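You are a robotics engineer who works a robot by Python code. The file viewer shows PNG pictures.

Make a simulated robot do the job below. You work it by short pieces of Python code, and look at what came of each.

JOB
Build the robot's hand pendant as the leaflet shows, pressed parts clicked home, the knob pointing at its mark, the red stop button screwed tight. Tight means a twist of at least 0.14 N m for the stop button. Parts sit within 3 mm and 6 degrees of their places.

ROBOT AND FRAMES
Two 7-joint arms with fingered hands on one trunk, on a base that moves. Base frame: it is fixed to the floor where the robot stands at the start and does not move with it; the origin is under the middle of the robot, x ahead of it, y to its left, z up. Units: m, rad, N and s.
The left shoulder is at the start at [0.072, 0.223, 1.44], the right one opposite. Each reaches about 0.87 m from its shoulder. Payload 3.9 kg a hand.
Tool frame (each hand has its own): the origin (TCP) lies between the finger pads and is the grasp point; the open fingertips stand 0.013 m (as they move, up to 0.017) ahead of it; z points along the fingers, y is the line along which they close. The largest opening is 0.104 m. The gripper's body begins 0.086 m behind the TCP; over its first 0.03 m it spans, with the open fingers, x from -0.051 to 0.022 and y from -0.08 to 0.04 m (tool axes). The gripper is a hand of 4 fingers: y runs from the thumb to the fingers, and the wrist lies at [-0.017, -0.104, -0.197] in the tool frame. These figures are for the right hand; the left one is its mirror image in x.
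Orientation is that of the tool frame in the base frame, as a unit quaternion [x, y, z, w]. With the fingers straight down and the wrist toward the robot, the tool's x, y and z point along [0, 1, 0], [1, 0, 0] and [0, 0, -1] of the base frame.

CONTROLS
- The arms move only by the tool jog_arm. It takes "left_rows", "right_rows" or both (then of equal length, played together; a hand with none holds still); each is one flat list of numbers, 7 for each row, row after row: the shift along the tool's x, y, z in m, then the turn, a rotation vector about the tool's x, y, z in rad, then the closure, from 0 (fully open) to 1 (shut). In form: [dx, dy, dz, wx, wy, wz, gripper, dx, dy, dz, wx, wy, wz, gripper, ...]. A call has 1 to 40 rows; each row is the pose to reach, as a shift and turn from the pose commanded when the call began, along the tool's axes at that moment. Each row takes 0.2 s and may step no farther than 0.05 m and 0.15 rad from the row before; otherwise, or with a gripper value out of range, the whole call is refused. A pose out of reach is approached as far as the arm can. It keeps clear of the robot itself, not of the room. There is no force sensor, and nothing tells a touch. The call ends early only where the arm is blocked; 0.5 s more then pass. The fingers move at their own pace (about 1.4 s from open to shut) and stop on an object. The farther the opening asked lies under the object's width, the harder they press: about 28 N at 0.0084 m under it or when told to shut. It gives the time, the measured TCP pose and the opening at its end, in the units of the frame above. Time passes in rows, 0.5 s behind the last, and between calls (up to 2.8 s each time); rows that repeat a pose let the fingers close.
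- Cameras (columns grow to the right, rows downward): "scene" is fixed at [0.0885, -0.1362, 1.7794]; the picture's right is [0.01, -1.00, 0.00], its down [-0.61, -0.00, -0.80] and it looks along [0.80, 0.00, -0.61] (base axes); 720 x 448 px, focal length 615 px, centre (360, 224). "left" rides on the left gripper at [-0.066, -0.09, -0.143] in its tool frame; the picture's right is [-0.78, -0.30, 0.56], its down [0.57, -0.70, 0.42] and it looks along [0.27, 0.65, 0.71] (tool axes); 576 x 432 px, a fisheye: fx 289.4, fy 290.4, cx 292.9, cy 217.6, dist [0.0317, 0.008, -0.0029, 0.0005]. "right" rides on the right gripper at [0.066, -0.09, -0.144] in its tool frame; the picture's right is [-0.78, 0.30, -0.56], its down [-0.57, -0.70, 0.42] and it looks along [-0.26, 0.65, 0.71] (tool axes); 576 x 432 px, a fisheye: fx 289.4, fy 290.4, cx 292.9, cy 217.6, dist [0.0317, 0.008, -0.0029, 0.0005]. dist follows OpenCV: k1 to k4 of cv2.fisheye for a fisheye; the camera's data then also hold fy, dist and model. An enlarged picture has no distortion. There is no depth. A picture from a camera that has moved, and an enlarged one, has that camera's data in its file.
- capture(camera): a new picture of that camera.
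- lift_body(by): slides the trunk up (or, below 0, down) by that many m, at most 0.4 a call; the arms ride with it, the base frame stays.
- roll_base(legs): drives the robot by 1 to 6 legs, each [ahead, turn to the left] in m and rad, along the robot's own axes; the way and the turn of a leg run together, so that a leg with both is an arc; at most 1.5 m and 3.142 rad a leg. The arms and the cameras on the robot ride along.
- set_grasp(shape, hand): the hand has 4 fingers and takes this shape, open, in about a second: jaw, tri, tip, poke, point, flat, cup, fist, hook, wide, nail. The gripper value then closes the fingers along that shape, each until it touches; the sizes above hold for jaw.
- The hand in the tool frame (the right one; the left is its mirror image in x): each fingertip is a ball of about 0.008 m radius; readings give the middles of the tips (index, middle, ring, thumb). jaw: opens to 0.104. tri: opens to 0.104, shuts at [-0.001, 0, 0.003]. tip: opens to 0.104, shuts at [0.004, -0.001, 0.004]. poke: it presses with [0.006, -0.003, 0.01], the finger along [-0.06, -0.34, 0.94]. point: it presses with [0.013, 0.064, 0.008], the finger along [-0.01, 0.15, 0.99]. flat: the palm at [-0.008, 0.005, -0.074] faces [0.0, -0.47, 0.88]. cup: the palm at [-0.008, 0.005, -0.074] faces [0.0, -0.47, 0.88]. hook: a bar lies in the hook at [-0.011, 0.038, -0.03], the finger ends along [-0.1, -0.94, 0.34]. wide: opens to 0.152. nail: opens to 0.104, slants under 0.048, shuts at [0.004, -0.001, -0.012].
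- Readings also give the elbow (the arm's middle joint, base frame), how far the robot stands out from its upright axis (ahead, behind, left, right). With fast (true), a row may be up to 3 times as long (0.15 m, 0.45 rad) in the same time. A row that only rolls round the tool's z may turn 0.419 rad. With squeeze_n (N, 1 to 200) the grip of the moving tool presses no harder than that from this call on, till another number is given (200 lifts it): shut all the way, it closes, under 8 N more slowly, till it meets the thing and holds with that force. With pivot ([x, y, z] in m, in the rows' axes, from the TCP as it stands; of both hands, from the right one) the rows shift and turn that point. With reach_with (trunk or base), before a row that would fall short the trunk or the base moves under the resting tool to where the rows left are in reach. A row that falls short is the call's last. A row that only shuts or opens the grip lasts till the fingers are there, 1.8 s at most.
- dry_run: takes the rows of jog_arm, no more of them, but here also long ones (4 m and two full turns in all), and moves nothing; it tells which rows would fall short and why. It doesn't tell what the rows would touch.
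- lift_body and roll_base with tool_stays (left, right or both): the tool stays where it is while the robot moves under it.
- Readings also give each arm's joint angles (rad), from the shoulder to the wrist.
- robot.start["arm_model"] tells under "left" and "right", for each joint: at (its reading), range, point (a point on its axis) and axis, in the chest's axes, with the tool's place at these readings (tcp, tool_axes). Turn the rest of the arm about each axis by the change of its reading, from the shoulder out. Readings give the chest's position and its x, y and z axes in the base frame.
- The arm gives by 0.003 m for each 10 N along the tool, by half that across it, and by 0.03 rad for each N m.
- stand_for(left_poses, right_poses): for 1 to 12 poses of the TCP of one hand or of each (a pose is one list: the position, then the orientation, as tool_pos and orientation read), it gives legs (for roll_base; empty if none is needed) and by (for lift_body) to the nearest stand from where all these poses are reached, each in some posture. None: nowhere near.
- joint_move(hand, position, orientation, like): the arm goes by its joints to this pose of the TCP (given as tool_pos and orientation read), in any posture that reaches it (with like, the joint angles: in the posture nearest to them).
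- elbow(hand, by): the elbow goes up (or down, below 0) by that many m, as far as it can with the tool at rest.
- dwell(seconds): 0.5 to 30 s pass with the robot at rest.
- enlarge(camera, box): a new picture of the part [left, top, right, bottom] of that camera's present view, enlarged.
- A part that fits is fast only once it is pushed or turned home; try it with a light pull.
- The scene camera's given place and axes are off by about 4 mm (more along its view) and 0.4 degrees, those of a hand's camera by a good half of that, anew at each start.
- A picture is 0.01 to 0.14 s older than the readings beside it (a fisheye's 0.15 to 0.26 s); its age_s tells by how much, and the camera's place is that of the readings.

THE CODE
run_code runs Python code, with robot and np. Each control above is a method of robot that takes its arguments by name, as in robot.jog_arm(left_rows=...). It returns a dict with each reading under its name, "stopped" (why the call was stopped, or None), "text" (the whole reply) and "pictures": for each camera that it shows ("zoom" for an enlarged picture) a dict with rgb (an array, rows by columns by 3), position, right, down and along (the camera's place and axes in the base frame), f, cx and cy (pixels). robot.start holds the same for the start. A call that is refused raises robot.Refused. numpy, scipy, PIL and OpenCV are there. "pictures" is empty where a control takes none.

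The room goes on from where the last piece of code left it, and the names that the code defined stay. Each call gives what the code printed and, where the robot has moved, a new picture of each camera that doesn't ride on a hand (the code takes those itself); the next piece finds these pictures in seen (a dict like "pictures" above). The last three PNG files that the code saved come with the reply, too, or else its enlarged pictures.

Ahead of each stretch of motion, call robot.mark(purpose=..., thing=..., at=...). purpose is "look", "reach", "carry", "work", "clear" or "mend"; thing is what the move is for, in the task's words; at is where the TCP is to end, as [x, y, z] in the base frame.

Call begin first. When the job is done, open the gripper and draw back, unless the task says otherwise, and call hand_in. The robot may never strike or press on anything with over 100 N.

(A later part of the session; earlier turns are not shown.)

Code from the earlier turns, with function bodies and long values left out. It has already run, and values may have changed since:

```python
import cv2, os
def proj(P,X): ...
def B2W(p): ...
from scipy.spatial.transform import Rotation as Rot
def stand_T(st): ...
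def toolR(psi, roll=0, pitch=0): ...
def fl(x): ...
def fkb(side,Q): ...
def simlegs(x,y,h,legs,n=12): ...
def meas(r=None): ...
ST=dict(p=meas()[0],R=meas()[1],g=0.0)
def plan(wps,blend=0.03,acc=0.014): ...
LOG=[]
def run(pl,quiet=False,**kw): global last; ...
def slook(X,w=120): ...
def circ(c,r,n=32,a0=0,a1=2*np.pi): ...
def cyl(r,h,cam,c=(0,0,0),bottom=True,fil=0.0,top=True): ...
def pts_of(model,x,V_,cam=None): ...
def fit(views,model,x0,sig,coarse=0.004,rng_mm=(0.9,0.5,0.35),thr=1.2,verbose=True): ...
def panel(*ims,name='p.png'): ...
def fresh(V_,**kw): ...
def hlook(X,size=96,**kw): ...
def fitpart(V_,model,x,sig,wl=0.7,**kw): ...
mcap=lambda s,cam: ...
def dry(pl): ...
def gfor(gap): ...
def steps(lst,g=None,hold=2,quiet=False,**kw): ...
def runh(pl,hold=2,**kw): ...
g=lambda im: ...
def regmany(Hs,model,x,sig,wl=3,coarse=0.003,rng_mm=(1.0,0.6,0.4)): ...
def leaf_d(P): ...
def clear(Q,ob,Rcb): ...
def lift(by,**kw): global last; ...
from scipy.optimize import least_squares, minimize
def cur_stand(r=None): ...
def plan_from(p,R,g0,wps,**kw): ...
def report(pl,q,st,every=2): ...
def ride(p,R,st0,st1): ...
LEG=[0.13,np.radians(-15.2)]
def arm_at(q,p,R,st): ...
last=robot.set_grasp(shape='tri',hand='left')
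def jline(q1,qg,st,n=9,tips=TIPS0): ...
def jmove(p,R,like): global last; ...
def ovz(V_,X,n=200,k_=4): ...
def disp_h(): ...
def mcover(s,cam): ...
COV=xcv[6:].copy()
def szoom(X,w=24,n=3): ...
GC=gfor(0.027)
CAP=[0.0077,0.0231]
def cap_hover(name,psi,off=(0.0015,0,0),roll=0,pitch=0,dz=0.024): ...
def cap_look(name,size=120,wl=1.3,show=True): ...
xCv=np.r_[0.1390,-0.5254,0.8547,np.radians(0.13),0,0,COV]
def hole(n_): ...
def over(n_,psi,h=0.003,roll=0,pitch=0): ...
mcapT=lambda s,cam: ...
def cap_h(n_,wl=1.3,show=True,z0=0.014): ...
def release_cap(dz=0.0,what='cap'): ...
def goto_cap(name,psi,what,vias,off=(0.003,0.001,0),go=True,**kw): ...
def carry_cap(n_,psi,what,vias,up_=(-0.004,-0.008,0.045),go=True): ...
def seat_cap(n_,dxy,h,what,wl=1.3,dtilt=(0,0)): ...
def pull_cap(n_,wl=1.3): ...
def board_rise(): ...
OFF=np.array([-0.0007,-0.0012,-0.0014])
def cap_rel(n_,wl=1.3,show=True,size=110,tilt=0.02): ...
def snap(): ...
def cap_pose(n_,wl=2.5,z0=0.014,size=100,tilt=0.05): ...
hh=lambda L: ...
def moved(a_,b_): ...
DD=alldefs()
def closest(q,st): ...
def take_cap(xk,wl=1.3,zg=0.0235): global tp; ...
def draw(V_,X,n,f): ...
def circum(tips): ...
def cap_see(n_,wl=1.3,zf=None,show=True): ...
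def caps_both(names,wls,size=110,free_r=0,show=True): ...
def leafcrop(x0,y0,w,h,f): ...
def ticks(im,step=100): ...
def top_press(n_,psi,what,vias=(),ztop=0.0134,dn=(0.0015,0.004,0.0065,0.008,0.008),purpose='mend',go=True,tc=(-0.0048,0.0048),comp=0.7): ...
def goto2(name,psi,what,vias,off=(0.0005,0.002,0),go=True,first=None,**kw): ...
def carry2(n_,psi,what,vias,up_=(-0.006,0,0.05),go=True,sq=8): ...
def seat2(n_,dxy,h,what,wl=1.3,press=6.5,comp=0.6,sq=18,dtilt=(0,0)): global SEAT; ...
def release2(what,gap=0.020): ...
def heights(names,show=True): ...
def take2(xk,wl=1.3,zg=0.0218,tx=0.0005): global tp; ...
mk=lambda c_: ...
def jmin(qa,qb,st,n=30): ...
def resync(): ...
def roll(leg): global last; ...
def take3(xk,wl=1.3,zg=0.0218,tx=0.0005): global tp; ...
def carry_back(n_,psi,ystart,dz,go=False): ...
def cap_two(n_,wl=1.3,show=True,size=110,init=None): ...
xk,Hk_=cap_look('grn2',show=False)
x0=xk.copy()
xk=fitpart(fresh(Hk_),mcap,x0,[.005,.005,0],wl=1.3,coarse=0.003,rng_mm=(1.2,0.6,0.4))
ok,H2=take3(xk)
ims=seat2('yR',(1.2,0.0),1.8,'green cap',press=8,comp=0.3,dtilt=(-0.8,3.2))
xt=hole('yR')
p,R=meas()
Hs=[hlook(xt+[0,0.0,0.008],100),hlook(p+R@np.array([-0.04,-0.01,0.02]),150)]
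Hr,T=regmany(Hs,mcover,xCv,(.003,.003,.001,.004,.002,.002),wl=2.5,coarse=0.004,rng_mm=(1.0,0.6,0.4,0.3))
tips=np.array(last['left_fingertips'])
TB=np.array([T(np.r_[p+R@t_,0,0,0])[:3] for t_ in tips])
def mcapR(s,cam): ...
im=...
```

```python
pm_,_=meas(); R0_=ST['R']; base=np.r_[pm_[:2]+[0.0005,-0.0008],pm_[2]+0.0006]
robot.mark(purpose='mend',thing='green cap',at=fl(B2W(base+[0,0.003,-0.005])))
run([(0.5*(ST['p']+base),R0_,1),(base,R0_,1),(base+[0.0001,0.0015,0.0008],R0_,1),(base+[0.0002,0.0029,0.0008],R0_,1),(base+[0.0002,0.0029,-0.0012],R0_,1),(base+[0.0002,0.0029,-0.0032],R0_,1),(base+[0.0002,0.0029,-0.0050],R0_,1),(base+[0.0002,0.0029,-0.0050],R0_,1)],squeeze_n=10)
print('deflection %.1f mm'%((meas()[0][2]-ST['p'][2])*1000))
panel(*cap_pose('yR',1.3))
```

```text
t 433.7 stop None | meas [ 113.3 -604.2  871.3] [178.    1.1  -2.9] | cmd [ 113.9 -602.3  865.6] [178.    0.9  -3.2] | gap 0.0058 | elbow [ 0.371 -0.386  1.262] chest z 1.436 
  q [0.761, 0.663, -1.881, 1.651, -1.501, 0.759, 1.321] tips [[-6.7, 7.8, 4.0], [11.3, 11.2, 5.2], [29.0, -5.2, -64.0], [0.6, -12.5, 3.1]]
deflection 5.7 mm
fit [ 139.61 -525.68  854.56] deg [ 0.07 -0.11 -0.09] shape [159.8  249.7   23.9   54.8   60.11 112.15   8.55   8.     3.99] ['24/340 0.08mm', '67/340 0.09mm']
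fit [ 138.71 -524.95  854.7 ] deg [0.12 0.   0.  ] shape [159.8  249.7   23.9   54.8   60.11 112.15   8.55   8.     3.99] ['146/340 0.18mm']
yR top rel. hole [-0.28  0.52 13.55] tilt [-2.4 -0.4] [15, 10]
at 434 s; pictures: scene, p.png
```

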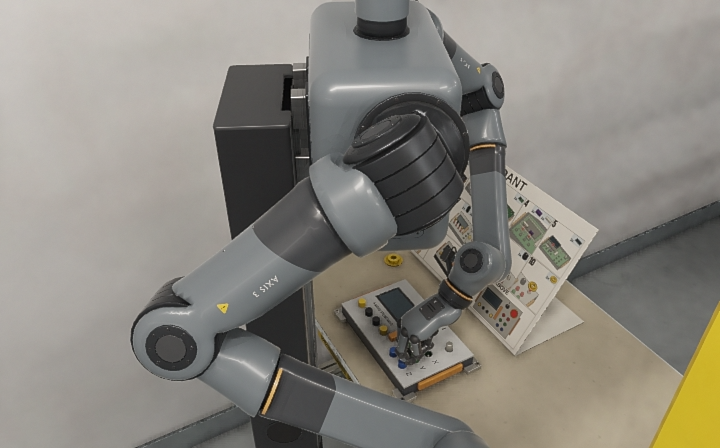

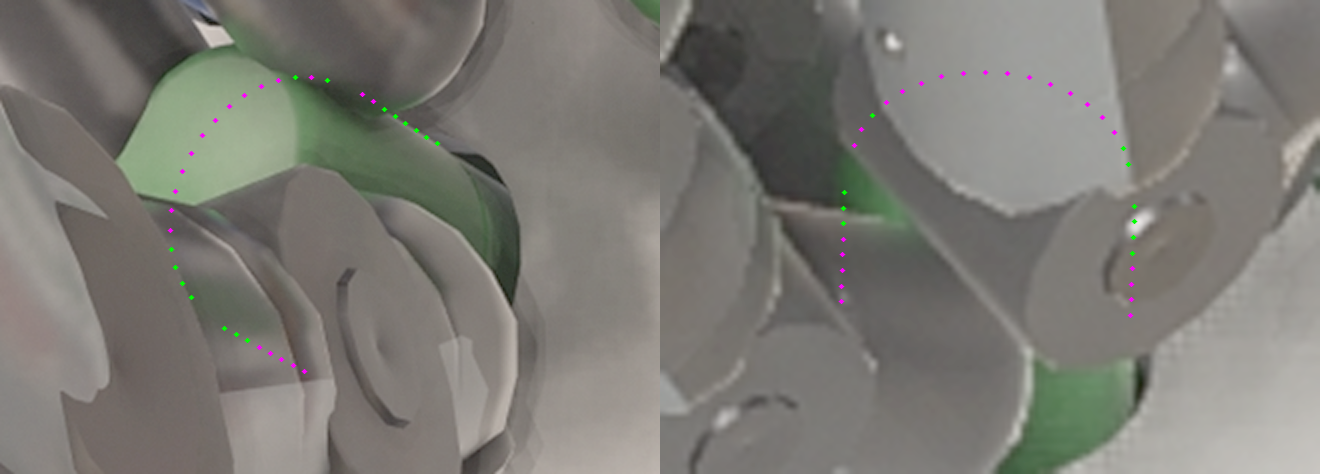

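```python
xt=hole('yR'); p,R=meas()
Hs=[hlook(xt+[0,0.0,0.008],96),hlook(p+R@np.array([-0.04,-0.01,0.02]),150)]
Hr,T=regmany(Hs,mcover,xCv,(.003,.003,.001,.004,.002,.002),wl=2.5,coarse=0.004,rng_mm=(1.0,0.6,0.4,0.3))
S=regmany([slook(xt)],mcover,xCv,(.001,.001,0,.002,0,0),wl=2.5,coarse=0.001)[0][0]
def show_cap(V_,x,X,n,f,model=mcapR):
    Q=fresh(V_,wl=1.3); u=pts_of(model,x,Q)[0]; uh=proj(Q,circ(xt,COV[6],40)[0]); Q['ov']=[(u,np.ones(len(u),bool)),(uh,np.zeros(len(uh),bool))]
    return ovz(Q,X,n,f)
xg=np.r_[xt+[0,0,-0.0045],0,0,0,CAP]
panel(ticks(show_cap(Hr[0],xg,xt+[0,0,0.008],330,3)),ticks(show_cap(S,xg,xt+[0,0,0.008],120,8)))
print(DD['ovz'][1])
```

```text
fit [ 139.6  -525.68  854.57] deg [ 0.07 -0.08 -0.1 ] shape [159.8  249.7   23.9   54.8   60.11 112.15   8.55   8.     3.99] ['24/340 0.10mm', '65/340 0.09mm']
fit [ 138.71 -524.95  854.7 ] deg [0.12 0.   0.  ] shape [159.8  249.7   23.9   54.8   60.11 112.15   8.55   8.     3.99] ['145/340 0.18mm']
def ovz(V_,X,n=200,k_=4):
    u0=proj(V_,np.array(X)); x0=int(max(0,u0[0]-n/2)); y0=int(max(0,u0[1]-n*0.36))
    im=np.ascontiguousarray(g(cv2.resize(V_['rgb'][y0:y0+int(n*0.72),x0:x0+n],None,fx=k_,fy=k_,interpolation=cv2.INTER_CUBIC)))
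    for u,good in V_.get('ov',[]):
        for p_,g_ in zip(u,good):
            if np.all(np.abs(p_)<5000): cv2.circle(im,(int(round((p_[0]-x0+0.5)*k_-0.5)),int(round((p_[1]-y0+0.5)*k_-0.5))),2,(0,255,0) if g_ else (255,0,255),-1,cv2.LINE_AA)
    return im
at 434 s; pictures: p.png
```

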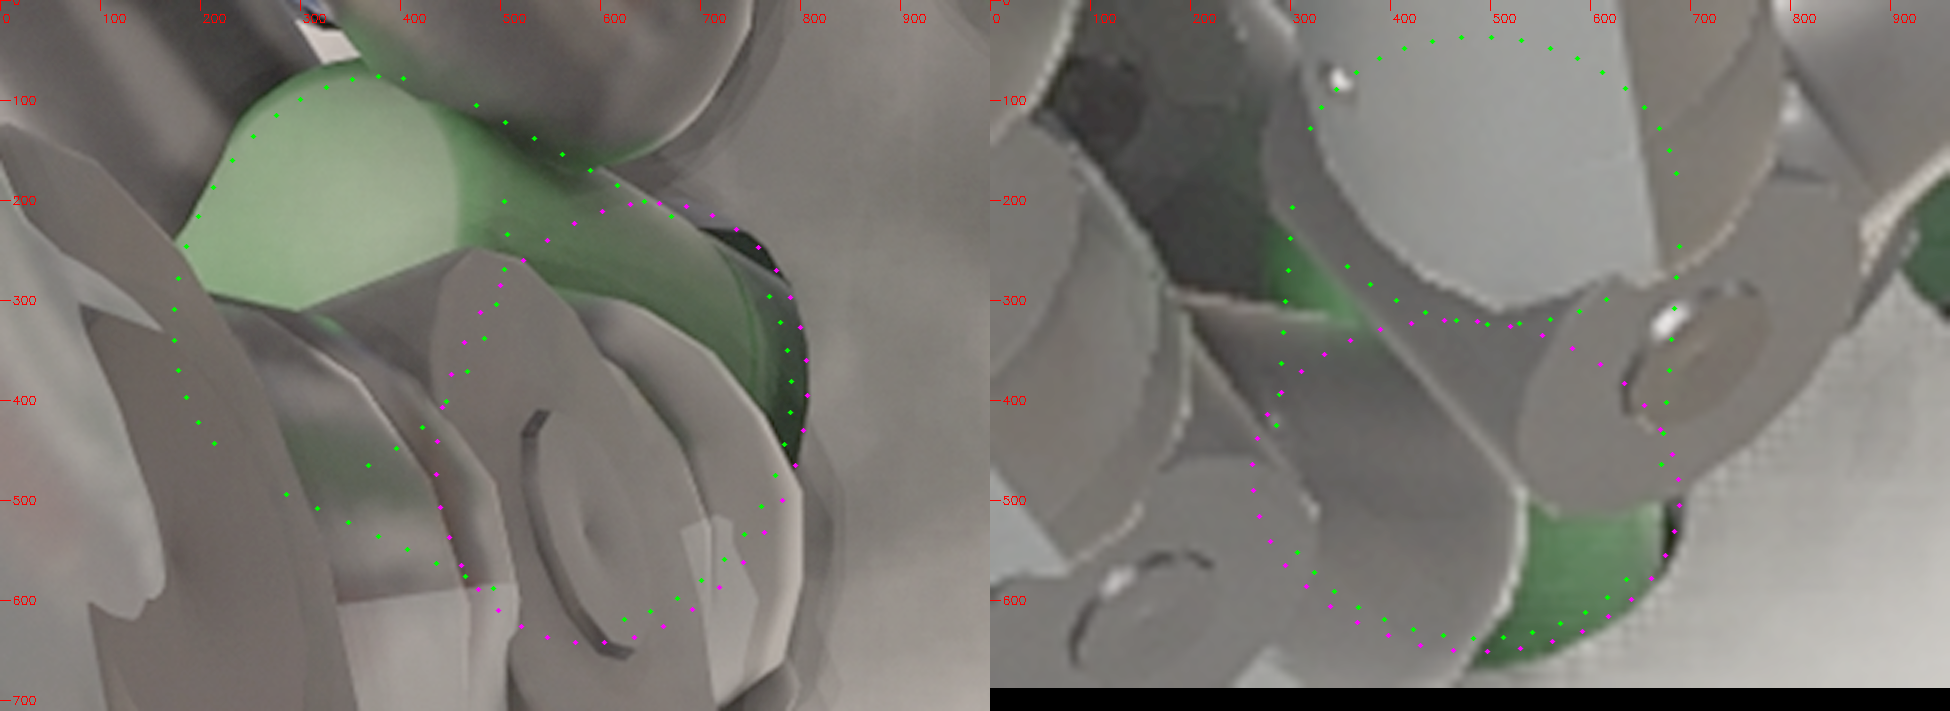

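```python
R0_=ST['R']
run([(np.array([0.1143,-0.6035,0.8705]),R0_,1),(np.array([0.1146,-0.6042,0.8738]),R0_,1),(np.array([0.1152,-0.6042,0.8742]),R0_,1)]+[(np.array([0.1152,-0.6042,0.8742]),R0_,1)]*2)
def see_low(zg):
    global Hr,S,T
    p,R=meas()
    Hs=[hlook(xt+[0,0.0,0.008],96),hlook(p+R@np.array([-0.04,-0.01,0.02]),150)]
    Hr,T=regmany(Hs,mcover,xCv,(.003,.003,.001,.004,.002,.002),wl=2.5,coarse=0.004,rng_mm=(1.0,0.6,0.4,0.3))
    S=regmany([slook(xt)],mcover,xCv,(.001,.001,0,.002,0,0),wl=2.5,coarse=0.001)[0][0]
    xg=np.r_[xt+[0,0,zg],0,0,0,CAP]
    panel(ticks(show_cap(Hr[0],xg,xt+[0,0,0.008],330,3)),ticks(show_cap(S,xg,xt+[0,0,0.008],120,8)))
see_low(-0.003)
```

```text
t 434.7 stop None | meas [ 115.1 -603.4  872.9] [177.8   0.8  -2.8] | cmd [ 115.2 -604.2  874.2] [178.    0.9  -3.2] | gap 0.0053 | elbow [ 0.374 -0.388  1.266] chest z 1.4372 
  q [0.766, 0.667, -1.881, 1.658, -1.504, 0.764, 1.328] tips [[-6.7, 7.8, 4.0], [11.0, 12.0, 5.0], [29.0, -5.2, -64.0], [0.6, -12.5, 3.1]]
fit [ 140.03 -524.74  854.92] deg [-0.03 -0.04 -0.08] shape [159.8  249.7   23.9   54.8   60.11 112.15   8.55   8.     3.99] ['22/340 0.10mm', '61/340 0.09mm']
fit [ 138.79 -524.92  854.7 ] deg [0.12 0.   0.  ] shape [159.8  249.7   23.9   54.8   60.11 112.15   8.55   8.     3.99] ['143/340 0.16mm']
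at 435 s; pictures: scene, p.png
```

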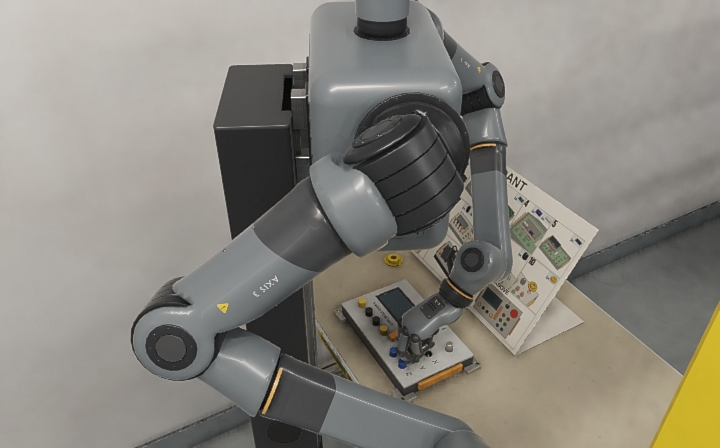

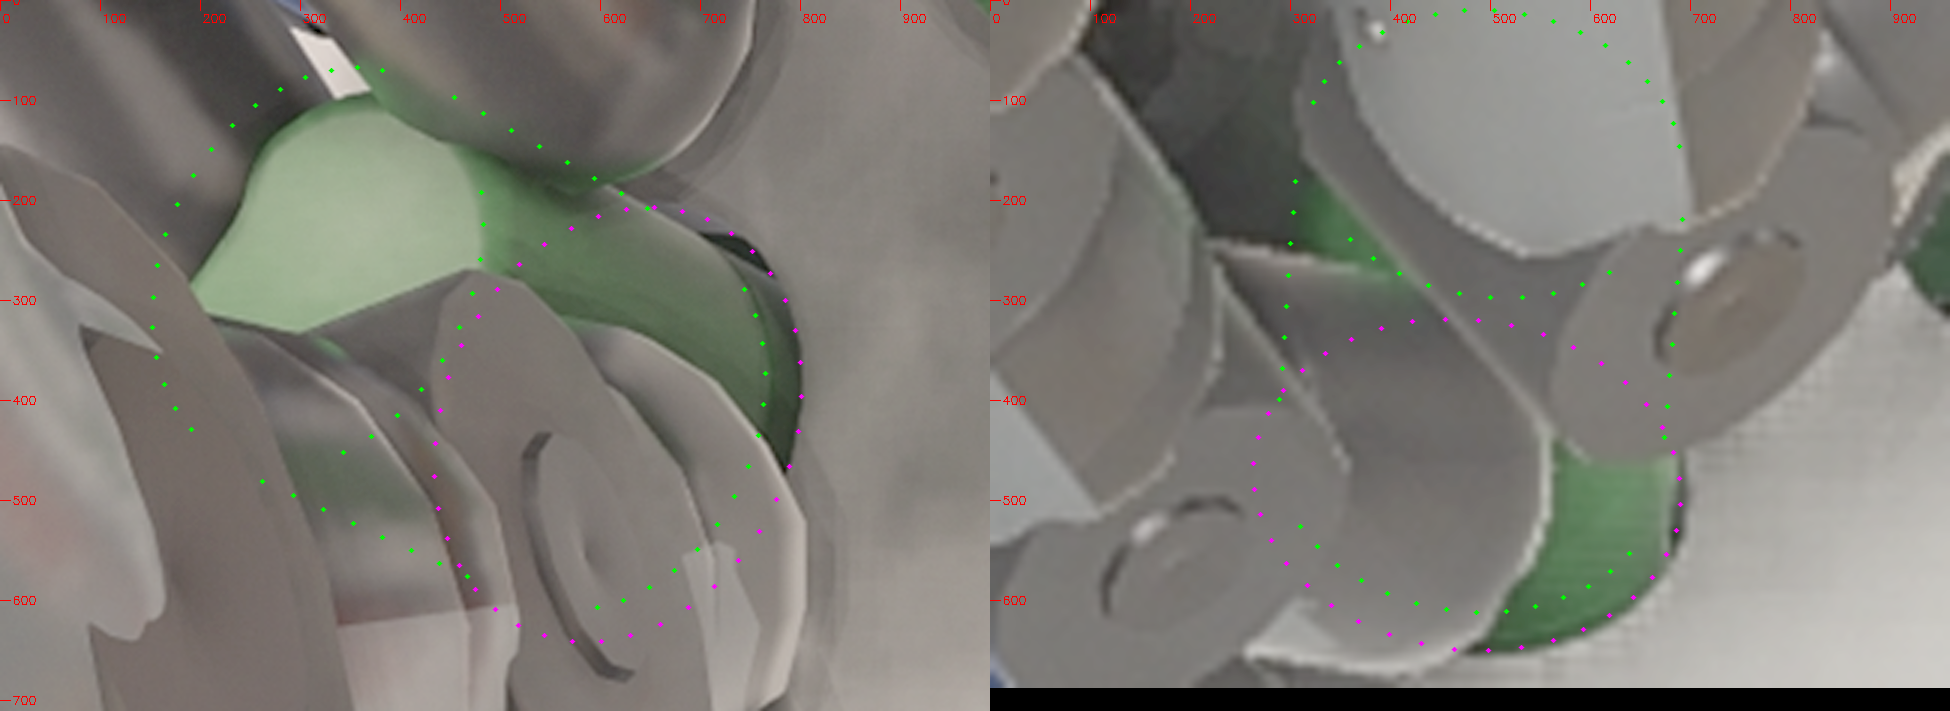

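```python
robot.mark(purpose='work',thing='green cap',at=fl(B2W(ST['p']-[0,0,0.007])))
steps([[0,0.1,-1.2],[0,0.1,-2.6],[0,0.2,-4.2],[0,0.2,-6.0],[0.2,0.3,-7.5]],hold=2)
print('deflection %.1f mm'%((meas()[0][2]-ST['p'][2])*1000))
see_low(-0.0095)
```

```text
t 436.2 stop None | meas [ 113.7 -602.7  868.3] [177.9   1.   -3.1] | cmd [ 115.4 -603.9  866.7] [178.    0.9  -3.2] | gap 0.0054 | elbow [ 0.371 -0.387  1.263] chest z 1.4374 
  q [0.756, 0.661, -1.878, 1.639, -1.492, 0.764, 1.307] tips [[-6.7, 7.8, 4.0], [11.1, 10.3, 4.3], [29.0, -5.2, -64.0], [-0.3, -13.2, 2.4]]
deflection 1.6 mm
fit [ 139.46 -524.66  854.55] deg [ 0.   -0.06 -0.05] shape [159.8  249.7   23.9   54.8   60.11 112.15   8.55   8.     3.99] ['32/340 0.09mm', '67/340 0.10mm']
fit [ 138.66 -524.97  854.7 ] deg [0.1 0.  0. ] shape [159.8  249.7   23.9   54.8   60.11 112.15   8.55   8.     3.99] ['138/340 0.15mm']
at 436 s; pictures: scene, p.png
```

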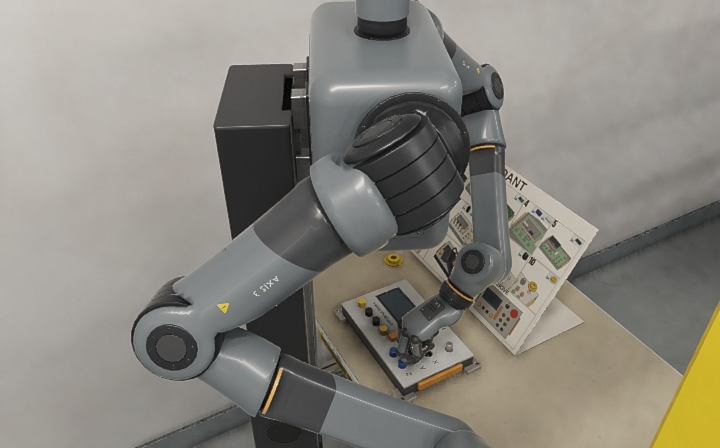

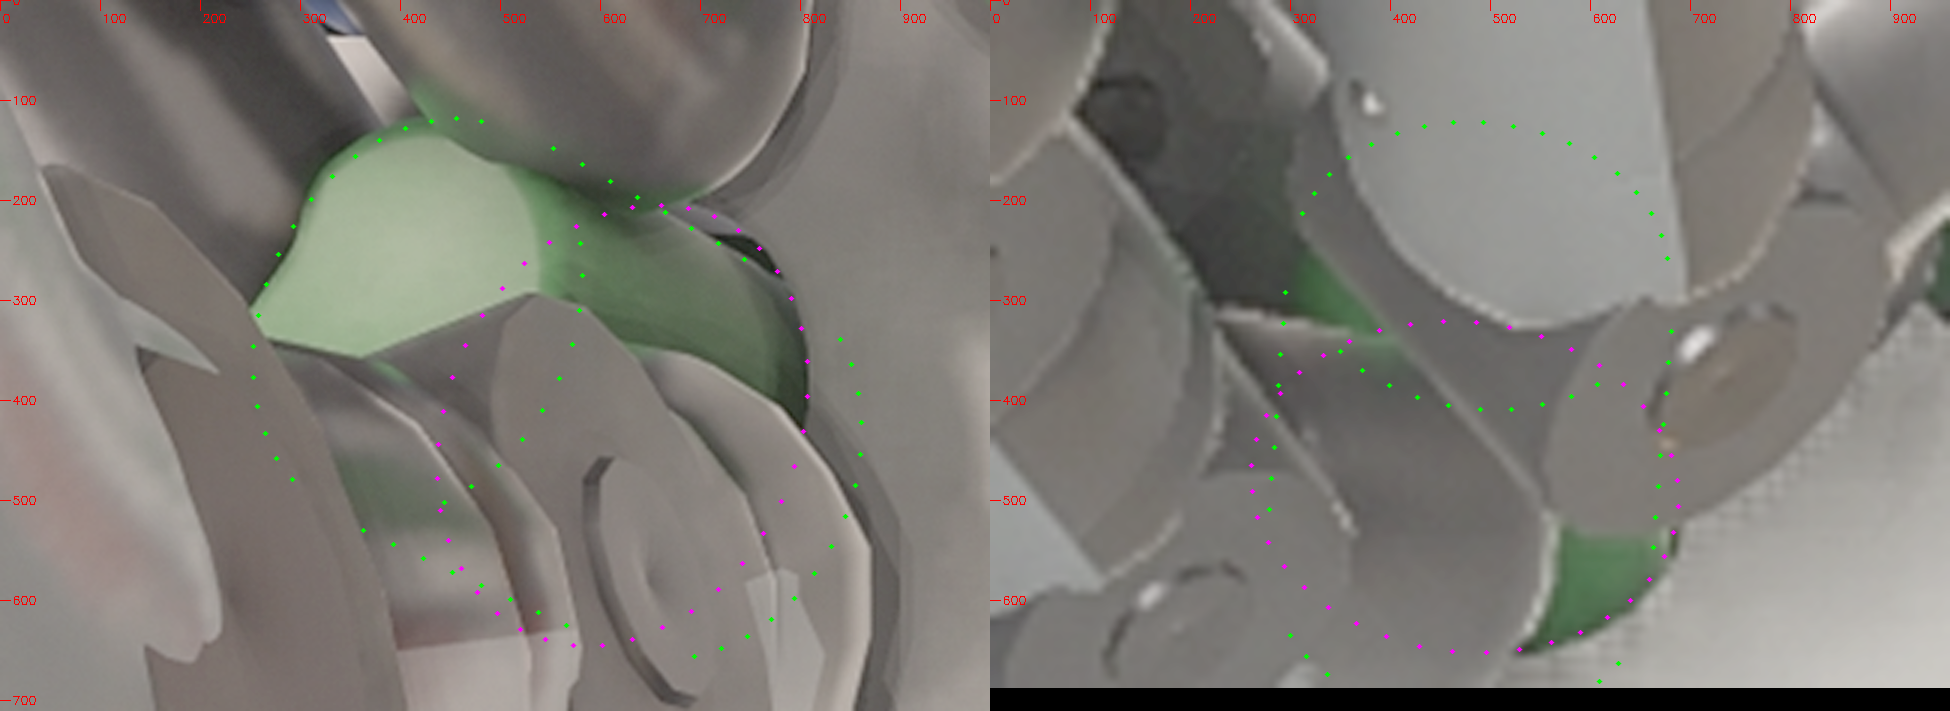

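```python
steps([[0.8,0.4,-2.2],[1.6,0.9,-4.4],[2.2,1.2,-6.2]],hold=1,squeeze_n=16)
print('deflection %.1f mm'%((meas()[0][2]-ST['p'][2])*1000))
see_low(-0.0103)
```

```text
t 437.1 stop None | meas [ 113.7 -602.7  867.3] [177.8   1.2  -3.8] | cmd [ 117.6 -602.7  860.5] [178.    0.9  -3.2] | gap 0.0069 | elbow [ 0.367 -0.378  1.262] chest z 1.4375 
  q [0.745, 0.665, -1.873, 1.63, -1.475, 0.768, 1.276] tips [[-7.7, 7.9, 3.6], [11.1, 10.3, 4.3], [29.0, -5.2, -64.0], [0.1, -11.7, 2.5]]
deflection 6.8 mm
fit [ 139.04 -524.37  854.47] deg [ 0.06 -0.13  0.04] shape [159.8  249.7   23.9   54.8   60.11 112.15   8.55   8.     3.99] ['24/340 0.09mm', '65/340 0.09mm']
fit [ 138.7  -524.99  854.7 ] deg [0.12 0.   0.  ] shape [159.8  249.7   23.9   54.8   60.11 112.15   8.55   8.     3.99] ['139/340 0.16mm']
at 437 s; pictures: scene, p.png
```

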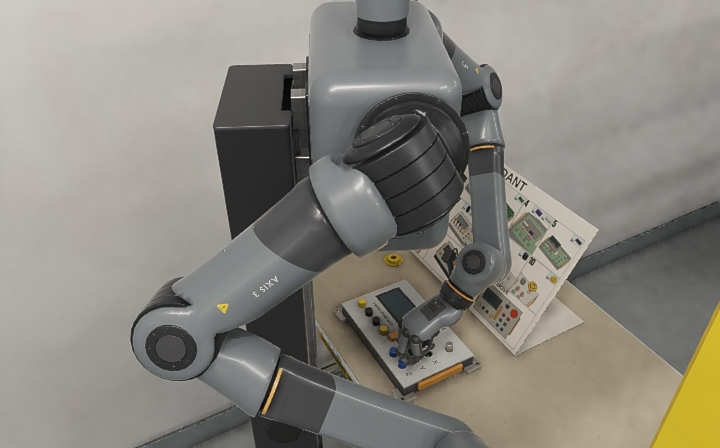

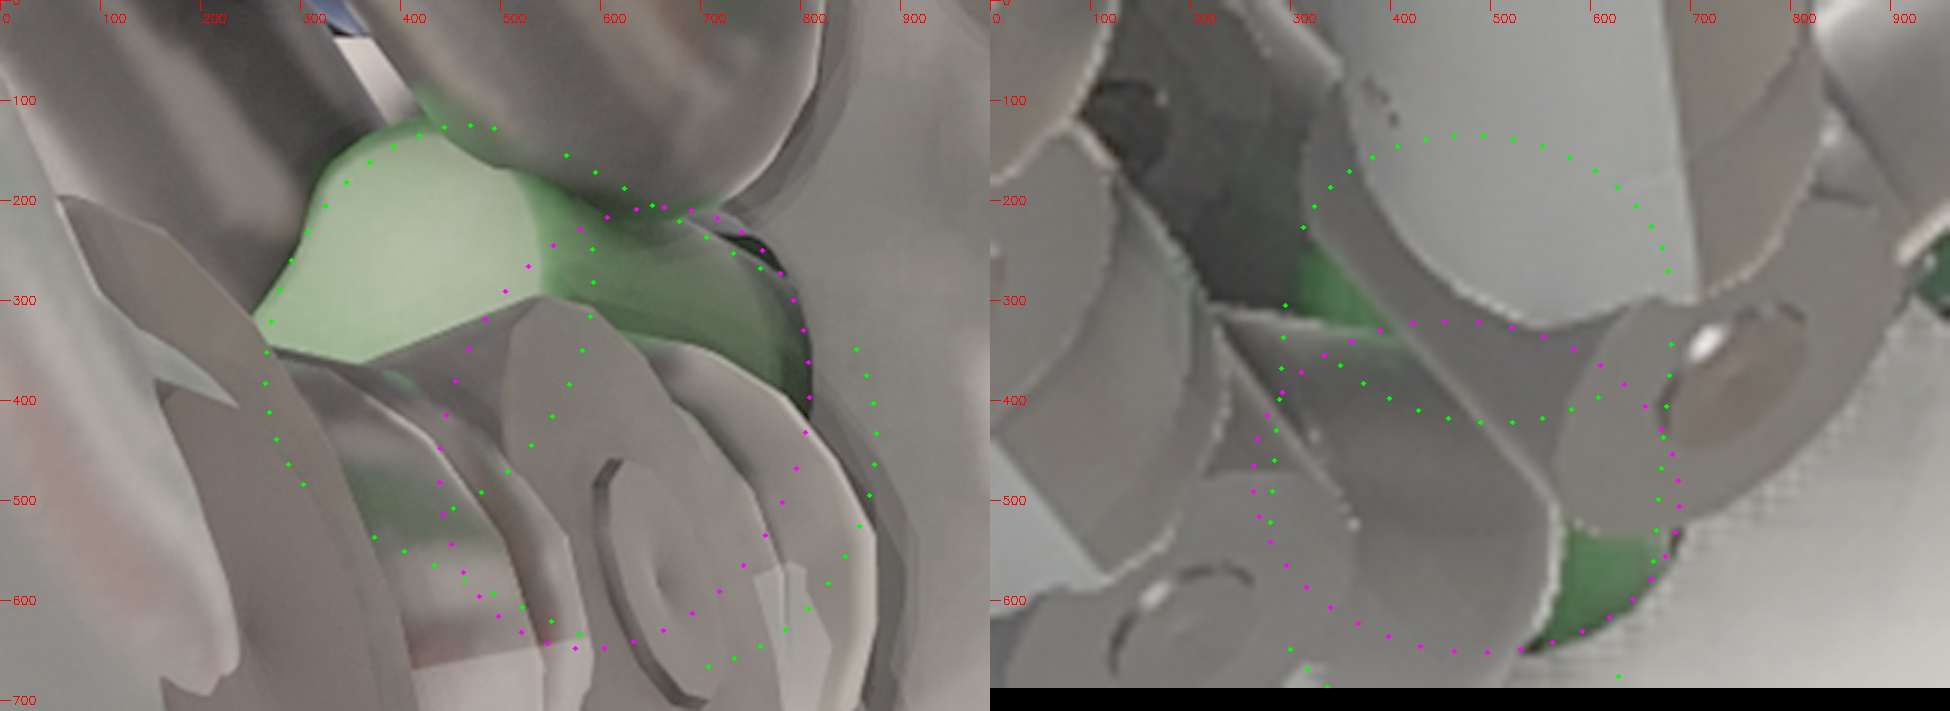

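```python
def jac(q,st):
    p,R,pts,axs=fkb('left',np.atleast_2d(q)); o_,R_=stand_T(st)
    return np.vstack([R_@np.cross(axs[0],p[0]-pts[0]).T,R_@axs[0].T])
dat=[(s_,r_) for s_,r_ in LOG if r_['time_s'] in(303.7,350.3,351.0,389.3,346.6,221.6,114.6)]
def comp_of(c,q,st):
    J=jac(q,st); return J@np.diag([c[0],c[0],c[1],c[2],c[3],c[3],c[3]])@J.T
def res(c):
    out=[]
    for s_,r_ in dat:
        p,R=meas(r_); d=np.r_[p-s_['p'],Rot.from_matrix(R@s_['R'].T).as_rotvec()]; C=comp_of(np.abs(c),np.array(r_['left_joint angles']),cur_stand(r_))
        v=C[:,2]/C[2,2]*d[2]; out+=list((v-d)[:2]/0.0015)+list((v-d)[3:]/0.004)+[(C[2,2]-0.0003)/0.0001]
    return np.array(out)
sol=least_squares(res,[0.001,0.001,0.001,0.003]); CJ=np.abs(sol.x); print(CJ,np.sqrt(np.mean(sol.fun**2)))
def creep(q=None,st=None):
    q=np.array(last['left_joint angles']) if q is None else q; C=comp_of(CJ,q,cur_stand() if st is None else st); return C[:2,2]/C[2,2],C[2,2]*1000,np.linalg.eigvalsh(C[:3,:3])*1000
for s_,r_ in dat:
    p,R=meas(r_); d=p-s_['p']; print(r_['time_s'],(d[:2]/d[2]).round(2),[np.round(a_,2) for a_ in creep(np.array(r_['left_joint angles']),cur_stand(r_))])
print('now',creep())
```

```text
[0.     0.002  0.0022 0.0004] 1.7537129728313472
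114.6 [ 0.05 -0.23] [array([ 0.21, -0.94]), np.float64(0.35), array([0.  , 0.67, 0.67])]
221.6 [0.3  0.03] [array([ 0.72, -0.38]), np.float64(0.36), array([0.  , 0.6 , 0.64])]
303.7 [ 0.36 -0.46] [array([ 0.81, -0.45]), np.float64(0.35), array([0.  , 0.64, 0.66])]
346.6 [ 0.22 -0.73] [array([ 0.36, -0.81]), np.float64(0.37), array([0.  , 0.65, 0.66])]
350.3 [ 0.08 -0.66] [array([ 0.37, -0.82]), np.float64(0.37), array([0.  , 0.65, 0.67])]
351.0 [ 0.1  -0.58] [array([ 0.38, -0.82]), np.float64(0.37), array([0.  , 0.65, 0.67])]
389.3 [ 0.39 -0.78] [array([ 0.32, -0.71]), np.float64(0.4), array([0.  , 0.63, 0.65])]
now (array([-0.8302, -0.7799]), np.float64(0.2328985072431066), array([0.0043, 0.5368, 0.6087]))
at 437 s; pictures: none, as the robot has not moved
```

```python
def top_press(n_,psi,what,vias=(),ztop=0.0134,dn=(0.0015,0.004,0.0065,0.009,0.009),purpose='work',go=True,tc=(-0.0048,0.0048),cr=None,off=None):
    R=toolR(psi); b0=hole(n_)+(OFF if off is None else off)-R@np.array([tc[0],tc[1],0]); b0[2]=0.8537+ztop+0.0119
    dr_=np.r_[(0.8*creep()[0] if cr is None else cr),0]
    pl=plan([(v[:3],toolR(v[3]),v[4],0.04) for v in vias]+[(b0+[0,0,0.010],R,1.0,0.04),(b0+[0,0,0.002],R,1.0,0.005)])
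    pl+=[(b0+[0,0,-d]-dr_*max(d+0.0005,0),R,1.0) for d in dn]
    report(pl,np.array(last['left_joint angles']),cur_stand(),0)
    if go:
        robot.mark(purpose=purpose,thing=what,at=fl(B2W(b0))); run(pl,squeeze_n=200)
        print('deflection %.1f mm'%((meas()[0][2]-ST['p'][2])*1000),'off in tool',(R.T@(meas()[0]-b0)*1000).round(1))
    return b0
R0_=ST['R']; p1=np.array([0.1145,-0.6038,0.8693]); go=gfor(0.020)
robot.mark(purpose='clear',thing='green cap',at=fl(B2W(p1+[0,0,0.02])))
run([(0.5*(ST['p']+p1),R0_,1),(p1,R0_,1),(p1,R0_,go),(p1+[0,0,0.006],R0_,go),(p1+[0,0,0.016],toolR(-182),go)],quiet=True,squeeze_n=200)
b0=top_press('yR',-182,'green cap',[(0.116,-0.607,0.892,-182,0.95)],cr=(-0.6,-0.45),off=np.array([0.0007,-0.0005,0]))
see_low(-0.0103)
```

```text
rows 8 min leaf 0.090 wall 0.377 margin 0.67 maxerr 0.0000 maxdq 0.02 end [ 0.8   0.65 -1.89  1.65 -1.55  0.76  1.4 ]
t 441.5 stop None | meas [ 118.  -608.3  878.3] [178.1   0.1  -0.7] | cmd [ 124.1 -606.2  870. ] [178.   0.   0.] | gap 0.0 | elbow [ 0.378 -0.392  1.272] chest z 1.4356 
  q [0.803, 0.651, -1.887, 1.679, -1.546, 0.77, 1.415] tips [[-6.9, 1.9, 3.8], [10.3, 0.0, 1.7], [29.6, -6.7, -62.6], [0.8, -4.8, 1.9]]
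deflection 8.3 mm off in tool [-2.3  0.4  0.7]
fit [ 138.88 -524.46  853.97] deg [-0.23  0.04 -0.01] shape [159.8  249.7   23.9   54.8   60.11 112.15   8.55   8.     3.99] ['35/340 0.11mm', '70/340 0.10mm']
fit [ 138.1 -524.9  854.7] deg [-0.11  0.    0.  ] shape [159.8  249.7   23.9   54.8   60.11 112.15   8.55   8.     3.99] ['146/340 0.17mm']
at 444 s; pictures: scene, p.png
```

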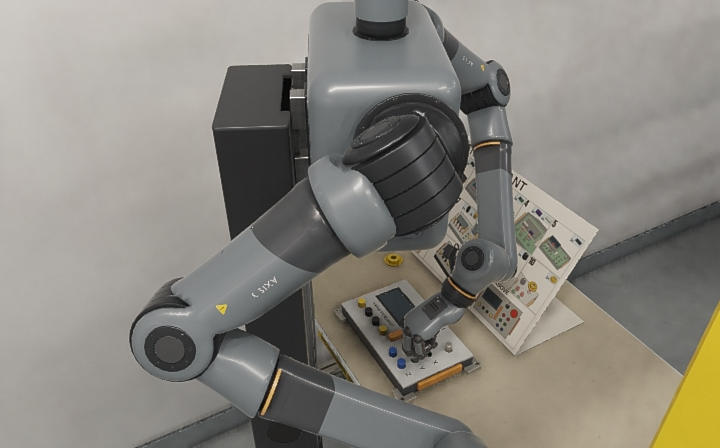

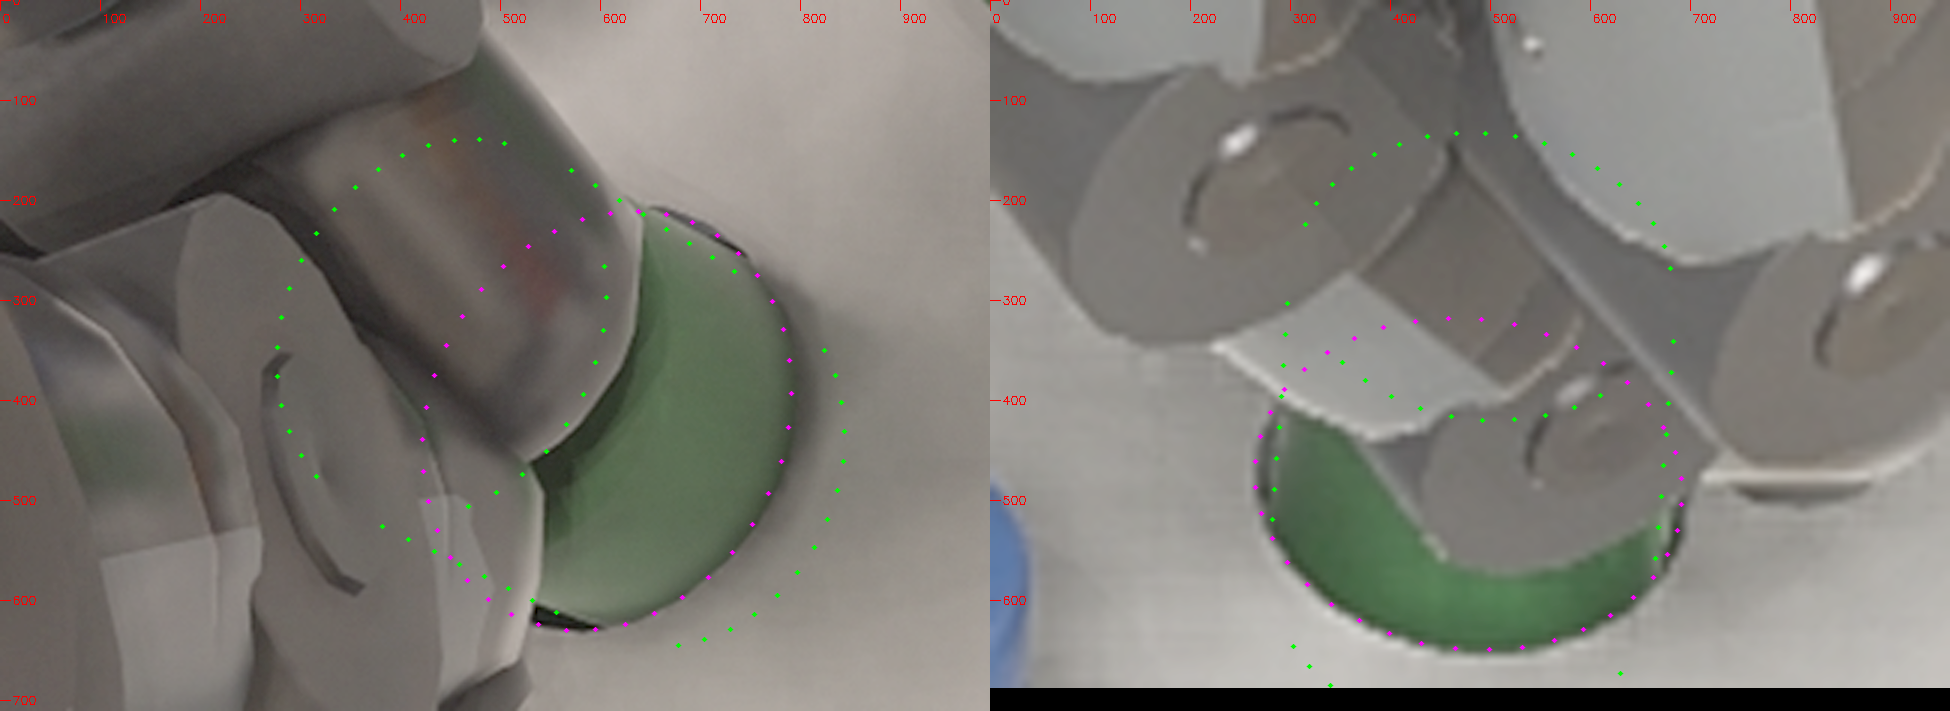

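```python
R0_=ST['R']; pm_,_=meas(); pb=np.r_[pm_[:2]+[0.001,-0.001],0.879]
robot.mark(purpose='clear',thing='green cap',at=fl(B2W([0.17,-0.57,0.97])))
pl=[(0.5*(ST['p']+pb),R0_,1.0),(pb,R0_,1.0)]+plan_from(pb,R0_,1.0,[(pb+[0.003,0.002,0.016],R0_,1.0,0.02),((0.19,-0.55,0.975),toolR(-172),GC,0.045)])
report(pl,np.array(last['left_joint angles']),cur_stand(),0); run(pl)
im=heights(['zL','zR','yL','yR']); panel(im)
q1=np.array(last['left_joint angles']); st1=cur_stand()
x_,y_,h_=simlegs(st1[0],st1[1],np.radians(st1[2]),[[-LEG[0],-LEG[1]]])[-1]; stb=np.array([x_,y_,np.degrees(h_),st1[3]]); print(stb,ride(ST['p'],ST['R'],st1,stb)[0])
qP=np.array([0.607,1.171,-1.176,0.956,0.944,-0.468,1.084])
for W in((0.44,-0.06,0.98),(0.487,-0.03,0.96),(0.36,-0.08,0.98)):
    qT=arm_at(qP,np.array(W),toolR(28),stb); print(W,qT.round(2),jmin(q1,qT,stb))
jline(q1,qT,stb)
```

```text
rows 8 min leaf 0.091 wall 0.275 margin 0.46 maxerr 0.0000 maxdq 0.14 end [ 0.92  1.14 -1.85  2.05 -1.44  0.78  1.38]
t 446.6 stop None | meas [ 190.4 -548.4  975. ] [-172.2   -0.    -0.1] | cmd [ 190. -550.  975.] [-172.    0.    0.] | gap 0.0271 | elbow [ 0.396 -0.293  1.37 ] chest z 1.4355 
  q [0.923, 1.141, -1.868, 2.051, -1.44, 0.773, 1.374] tips [[-9.4, 21.9, 4.6], [10.9, 21.4, 3.8], [30.5, -7.5, -53.4], [0.2, -22.0, 3.1]]
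fit [ 138.04 -524.92  854.7 ] deg [-0.09  0.    0.  ] shape [159.8  249.7   23.9   54.8   60.11 112.15   8.55   8.     3.99] ['169/340 0.15mm']
zL top over cover 12.97 [-0.43  0.27] 18
fit [ 138.05 -524.92  854.7 ] deg [-0.07  0.    0.  ] shape [159.8  249.7   23.9   54.8   60.11 112.15   8.55   8.     3.99] ['147/340 0.16mm']
zR top over cover 12.89 [-0.44  0.29] 18
fit [ 138.07 -524.92  854.7 ] deg [-0.11  0.    0.  ] shape [159.8  249.7   23.9   54.8   60.11 112.15   8.55   8.     3.99] ['202/340 0.16mm']
yL top over cover 12.84 [-0.39  0.26] 18
fit [ 138.09 -524.93  854.7 ] deg [-0.1  0.   0. ] shape [159.8  249.7   23.9   54.8   60.11 112.15   8.55   8.     3.99] ['174/340 0.15mm']
yR top over cover 13.64 [-0.36  0.26] 18
[ -0.1497  -0.5513 -10.0675   1.4355] [ 0.0483 -0.4554  0.975 ]
(0.44, -0.06, 0.98) [ 0.26  1.46 -1.05  1.51  0.45 -0.51  1.65] (np.float64(-0.013), np.float64(0.05), np.float64(1.89))
(0.487, -0.03, 0.96) [ 0.42  1.29 -1.14  1.19  0.67 -0.43  1.39] (np.float64(-0.015), np.float64(0.02), np.float64(2.11))
(0.36, -0.08, 0.98) [-0.03  1.62 -0.94  1.76  0.13 -0.52  2.01] (np.float64(-0.007), np.float64(0.043), np.float64(1.57))
[ 0.045 -0.454  0.973] [-157.   -0.   -0.] [0.236 0.136] tips low 0.961 leaf 0.244
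[ 0.075 -0.488  0.979] [-133.   -1.   -5.] [0.217 0.118] tips low 0.965 leaf 0.231
[ 0.126 -0.501  0.982] [-109.   -3.   -8.] [0.188 0.101] tips low 0.965 leaf 0.205
[ 0.189 -0.487  0.98 ] [-85.  -7.  -8.] [0.147 0.086] tips low 0.963 leaf 0.161
[ 0.252 -0.444  0.974] [-61.  -9.  -6.] [0.078 0.073] tips low 0.959 leaf 0.081
[ 0.307 -0.374  0.967] [-38.  -9.  -3.] [0.023 0.062] tips low 0.955 leaf 0.013
[ 0.346 -0.284  0.964] [-15.  -8.  -0.] [-0.007  0.054] tips low 0.950 leaf 0.001
[ 0.364 -0.183  0.967] [ 7. -4.  1.] [0.049 0.047] tips low 0.953 leaf 0.061
[ 0.36 -0.08  0.98] [28.  0.  0.] [0.128 0.043] tips low 0.968 leaf 0.151
at 447 s; pictures: scene, p.png
```

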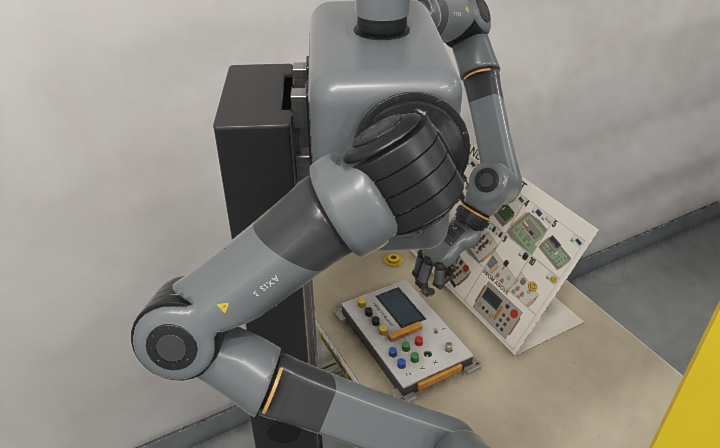

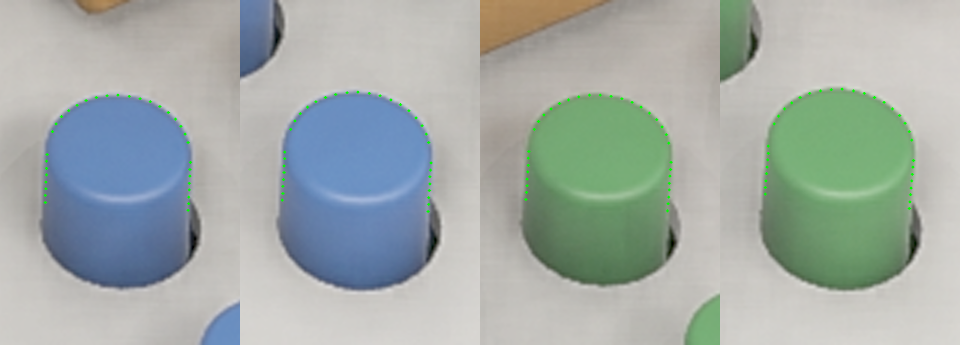

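```python
xCv[0]=0.13806; xCv[1]=-0.52492; xCv[3]=np.radians(-0.1)
ph,Rh=cap_hover('red1',25,(0.003,0.001,0)); ph=ph+Rh@np.array([0.0006,0,0])
for W,psi in(((0.20,-0.28,0.98),-10),((0.22,-0.22,0.98),0),((0.24,-0.17,0.98),5),((0.26,-0.14,0.98),10)):
    W=np.array(W)
    for seed in([0.05,1.1,-1.15,1.9,-0.3,-0.6,1.7],):
        qT=arm_at(seed,W,toolR(psi),stb)
        pl=plan_from(W,toolR(psi),GC,[((0.38,-0.07,0.965),toolR(20),GC,0.045),(ph+[0,0,0.065],Rh,GC,0.04)])
        print(W,qT.round(2),jmin(q1,qT,stb)); Q=report(pl,qT,stb,0); print('  after lift',clear(Q[-1],*stand_T(stb-[0,0,0,0.065])), arm_at(Q[-1],ph-[0,0,0.024],Rh,stb-[0,0,0,0.065]).round(2))
```

```text
[ 0.2  -0.28  0.98] [-0.37  1.67 -0.9   2.2  -0.64 -0.59  2.09] (np.float64(0.131), np.float64(0.038), np.float64(1.36))
rows 12 min leaf 0.081 wall 0.006 margin 0.33 maxerr 0.0000 maxdq 0.18 end [ 0.57  1.23 -1.43  1.    0.72 -0.24  1.43]
  after lift (array([0.1093]), array([0.0058])) [ 0.56  1.13 -1.45  0.87  0.74 -0.19  1.41]
[ 0.22 -0.22  0.98] [-0.47  1.74 -0.79  2.11 -0.63 -0.55  2.3 ] (np.float64(0.115), np.float64(0.039), np.float64(1.39))
rows 11 min leaf 0.098 wall 0.006 margin 0.42 maxerr 0.0000 maxdq 0.17 end [ 0.56  1.22 -1.4   1.    0.73 -0.25  1.41]
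  after lift (array([0.1093]), array([0.0058])) [ 0.55  1.13 -1.42  0.88  0.75 -0.2   1.39]
[ 0.24 -0.17  0.98] [-0.54  1.77 -0.69  2.   -0.65 -0.46  2.46] (np.float64(0.101), np.float64(0.039), np.float64(1.46))
rows 10 min leaf 0.102 wall 0.006 margin 0.54 maxerr 0.0000 maxdq 0.19 end [ 0.56  1.22 -1.4   1.    0.73 -0.25  1.41]
  after lift (array([0.1093]), array([0.0058])) [ 0.55  1.13 -1.42  0.88  0.75 -0.2   1.39]
[ 0.26 -0.14  0.98] [-0.52  1.76 -0.68  1.93 -0.56 -0.43  2.45] (np.float64(0.085), np.float64(0.039), np.float64(1.44))
rows 9 min leaf 0.101 wall 0.006 margin 0.60 maxerr 0.0000 maxdq 0.21 end [ 0.55  1.22 -1.39  1.    0.73 -0.25  1.4 ]
  after lift (array([0.1093]), array([0.0058])) [ 0.55  1.13 -1.41  0.88  0.75 -0.2   1.38]
at 447 s; pictures: none, as the robot has not moved
```

```python
robot.mark(purpose='reach',thing='red cap',at=fl(B2W([0.490,-0.0145,0.844])))
roll([-LEG[0],-LEG[1]])
stb=cur_stand(); q1=np.array(last['left_joint angles'])
W=np.array([0.25,-0.16,0.975]); qT=arm_at([-0.4,1.2,-0.75,1.95,-0.3,-0.4,1.7],W,toolR(5),stb); jm=jmin(q1,qT,stb); print(qT.round(2),jm); assert jm[0]>0.05 and jm[1]>0.03
jmove(W,toolR(5),qT)
ph,Rh=cap_hover('red1',18,(0.003,0.001,0)); ph=ph+Rh@np.array([0.0006,0,0])
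pl=plan([((0.39,-0.065,0.96),toolR(14),GC,0.045),(ph+[0,0,0.06],Rh,GC,0.04)])
Q=report(pl,np.array(last['left_joint angles']),cur_stand(),0); print(dry(pl)); assert clear(Q,*stand_T(cur_stand()))[0].min()>0.05
run(pl)
lift(-0.06)
xk,Hk_=cap_look('red1')
```

```text
stand [-0.147 -0.553 -9.628  1.438]
t 448.5 stop None | meas [  47.7 -454.1  973.3] [-156.3    0.1    0.1] | cmd [  50.3 -456.   975. ] [-156.4    0.     0. ] | gap 0.028 | elbow [ 0.176 -0.154  1.374] chest z 1.4377 
  q [0.923, 1.141, -1.869, 2.054, -1.449, 0.764, 1.386] tips [[-9.4, 21.9, 4.6], [10.9, 21.4, 3.8], [30.5, -7.5, -53.4], [0.2, -22.0, 3.1]]
[-0.79  1.49 -0.32  1.97 -0.38 -0.39  1.92] (np.float64(0.078), np.float64(0.038), np.float64(1.71))
t 452.0 stop None | meas [ 251.3 -159.3  975.6] [ 5.2 -0.2 -0.3] | cmd [ 250. -160.  975.] [5. 0. 0.] | gap 0.0281 | elbow [-0.077 -0.056  1.418] chest z 1.4381 
  q [-0.803, 1.457, -0.293, 1.972, -0.34, -0.393, 1.861] tips [[-9.4, 21.9, 4.6], [10.9, 21.4, 3.8], [30.5, -7.5, -53.4], [0.2, -22.0, 3.1]]
rows 10 min leaf 0.111 wall 0.009 margin 0.41 maxerr 0.0000 maxdq 0.20 end [ 0.57  1.19 -1.43  0.95  0.9  -0.15  1.14]
every row is in reach
t 454.5 stop None | meas [490.  -15.1 927.1] [17.9 -0.1  0. ] | cmd [489.9 -15.1 927.8] [18.  0.  0.] | gap 0.0281 | elbow [ 0.123 -0.12   1.339] chest z 1.4381 
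  q [0.543, 1.196, -1.36, 0.963, 0.932, -0.173, 1.07] tips [[-9.4, 21.9, 4.6], [10.9, 21.4, 3.8], [30.5, -7.5, -53.4], [0.2, -22.0, 3.1]]
t 455.8 stop None | meas [489.8 -14.9 867.5] [17.8 -0.1  0. ] | cmd [489.9 -15.1 867.8] [18.  0.  0.] | gap 0.0281 | elbow [ 0.12  -0.12   1.278] chest z 1.3768 
  q [0.548, 1.201, -1.374, 0.97, 0.916, -0.169, 1.094] tips [[-9.4, 21.9, 4.6], [10.9, 21.4, 3.8], [30.5, -7.5, -53.4], [0.2, -22.0, 3.1]]
fit [491.39 -13.69 821.3 ] deg [0. 0. 0.] shape [ 7.65 22.97] ['31/50 0.13mm']
fit [490.16 -15.16 824.43] deg [0. 0. 0.] shape [ 7.65 22.97] ['44/50 0.07mm']
in tool [ 0.7  1.9 27.7]
at 456 s; pictures: scene, p.png
```

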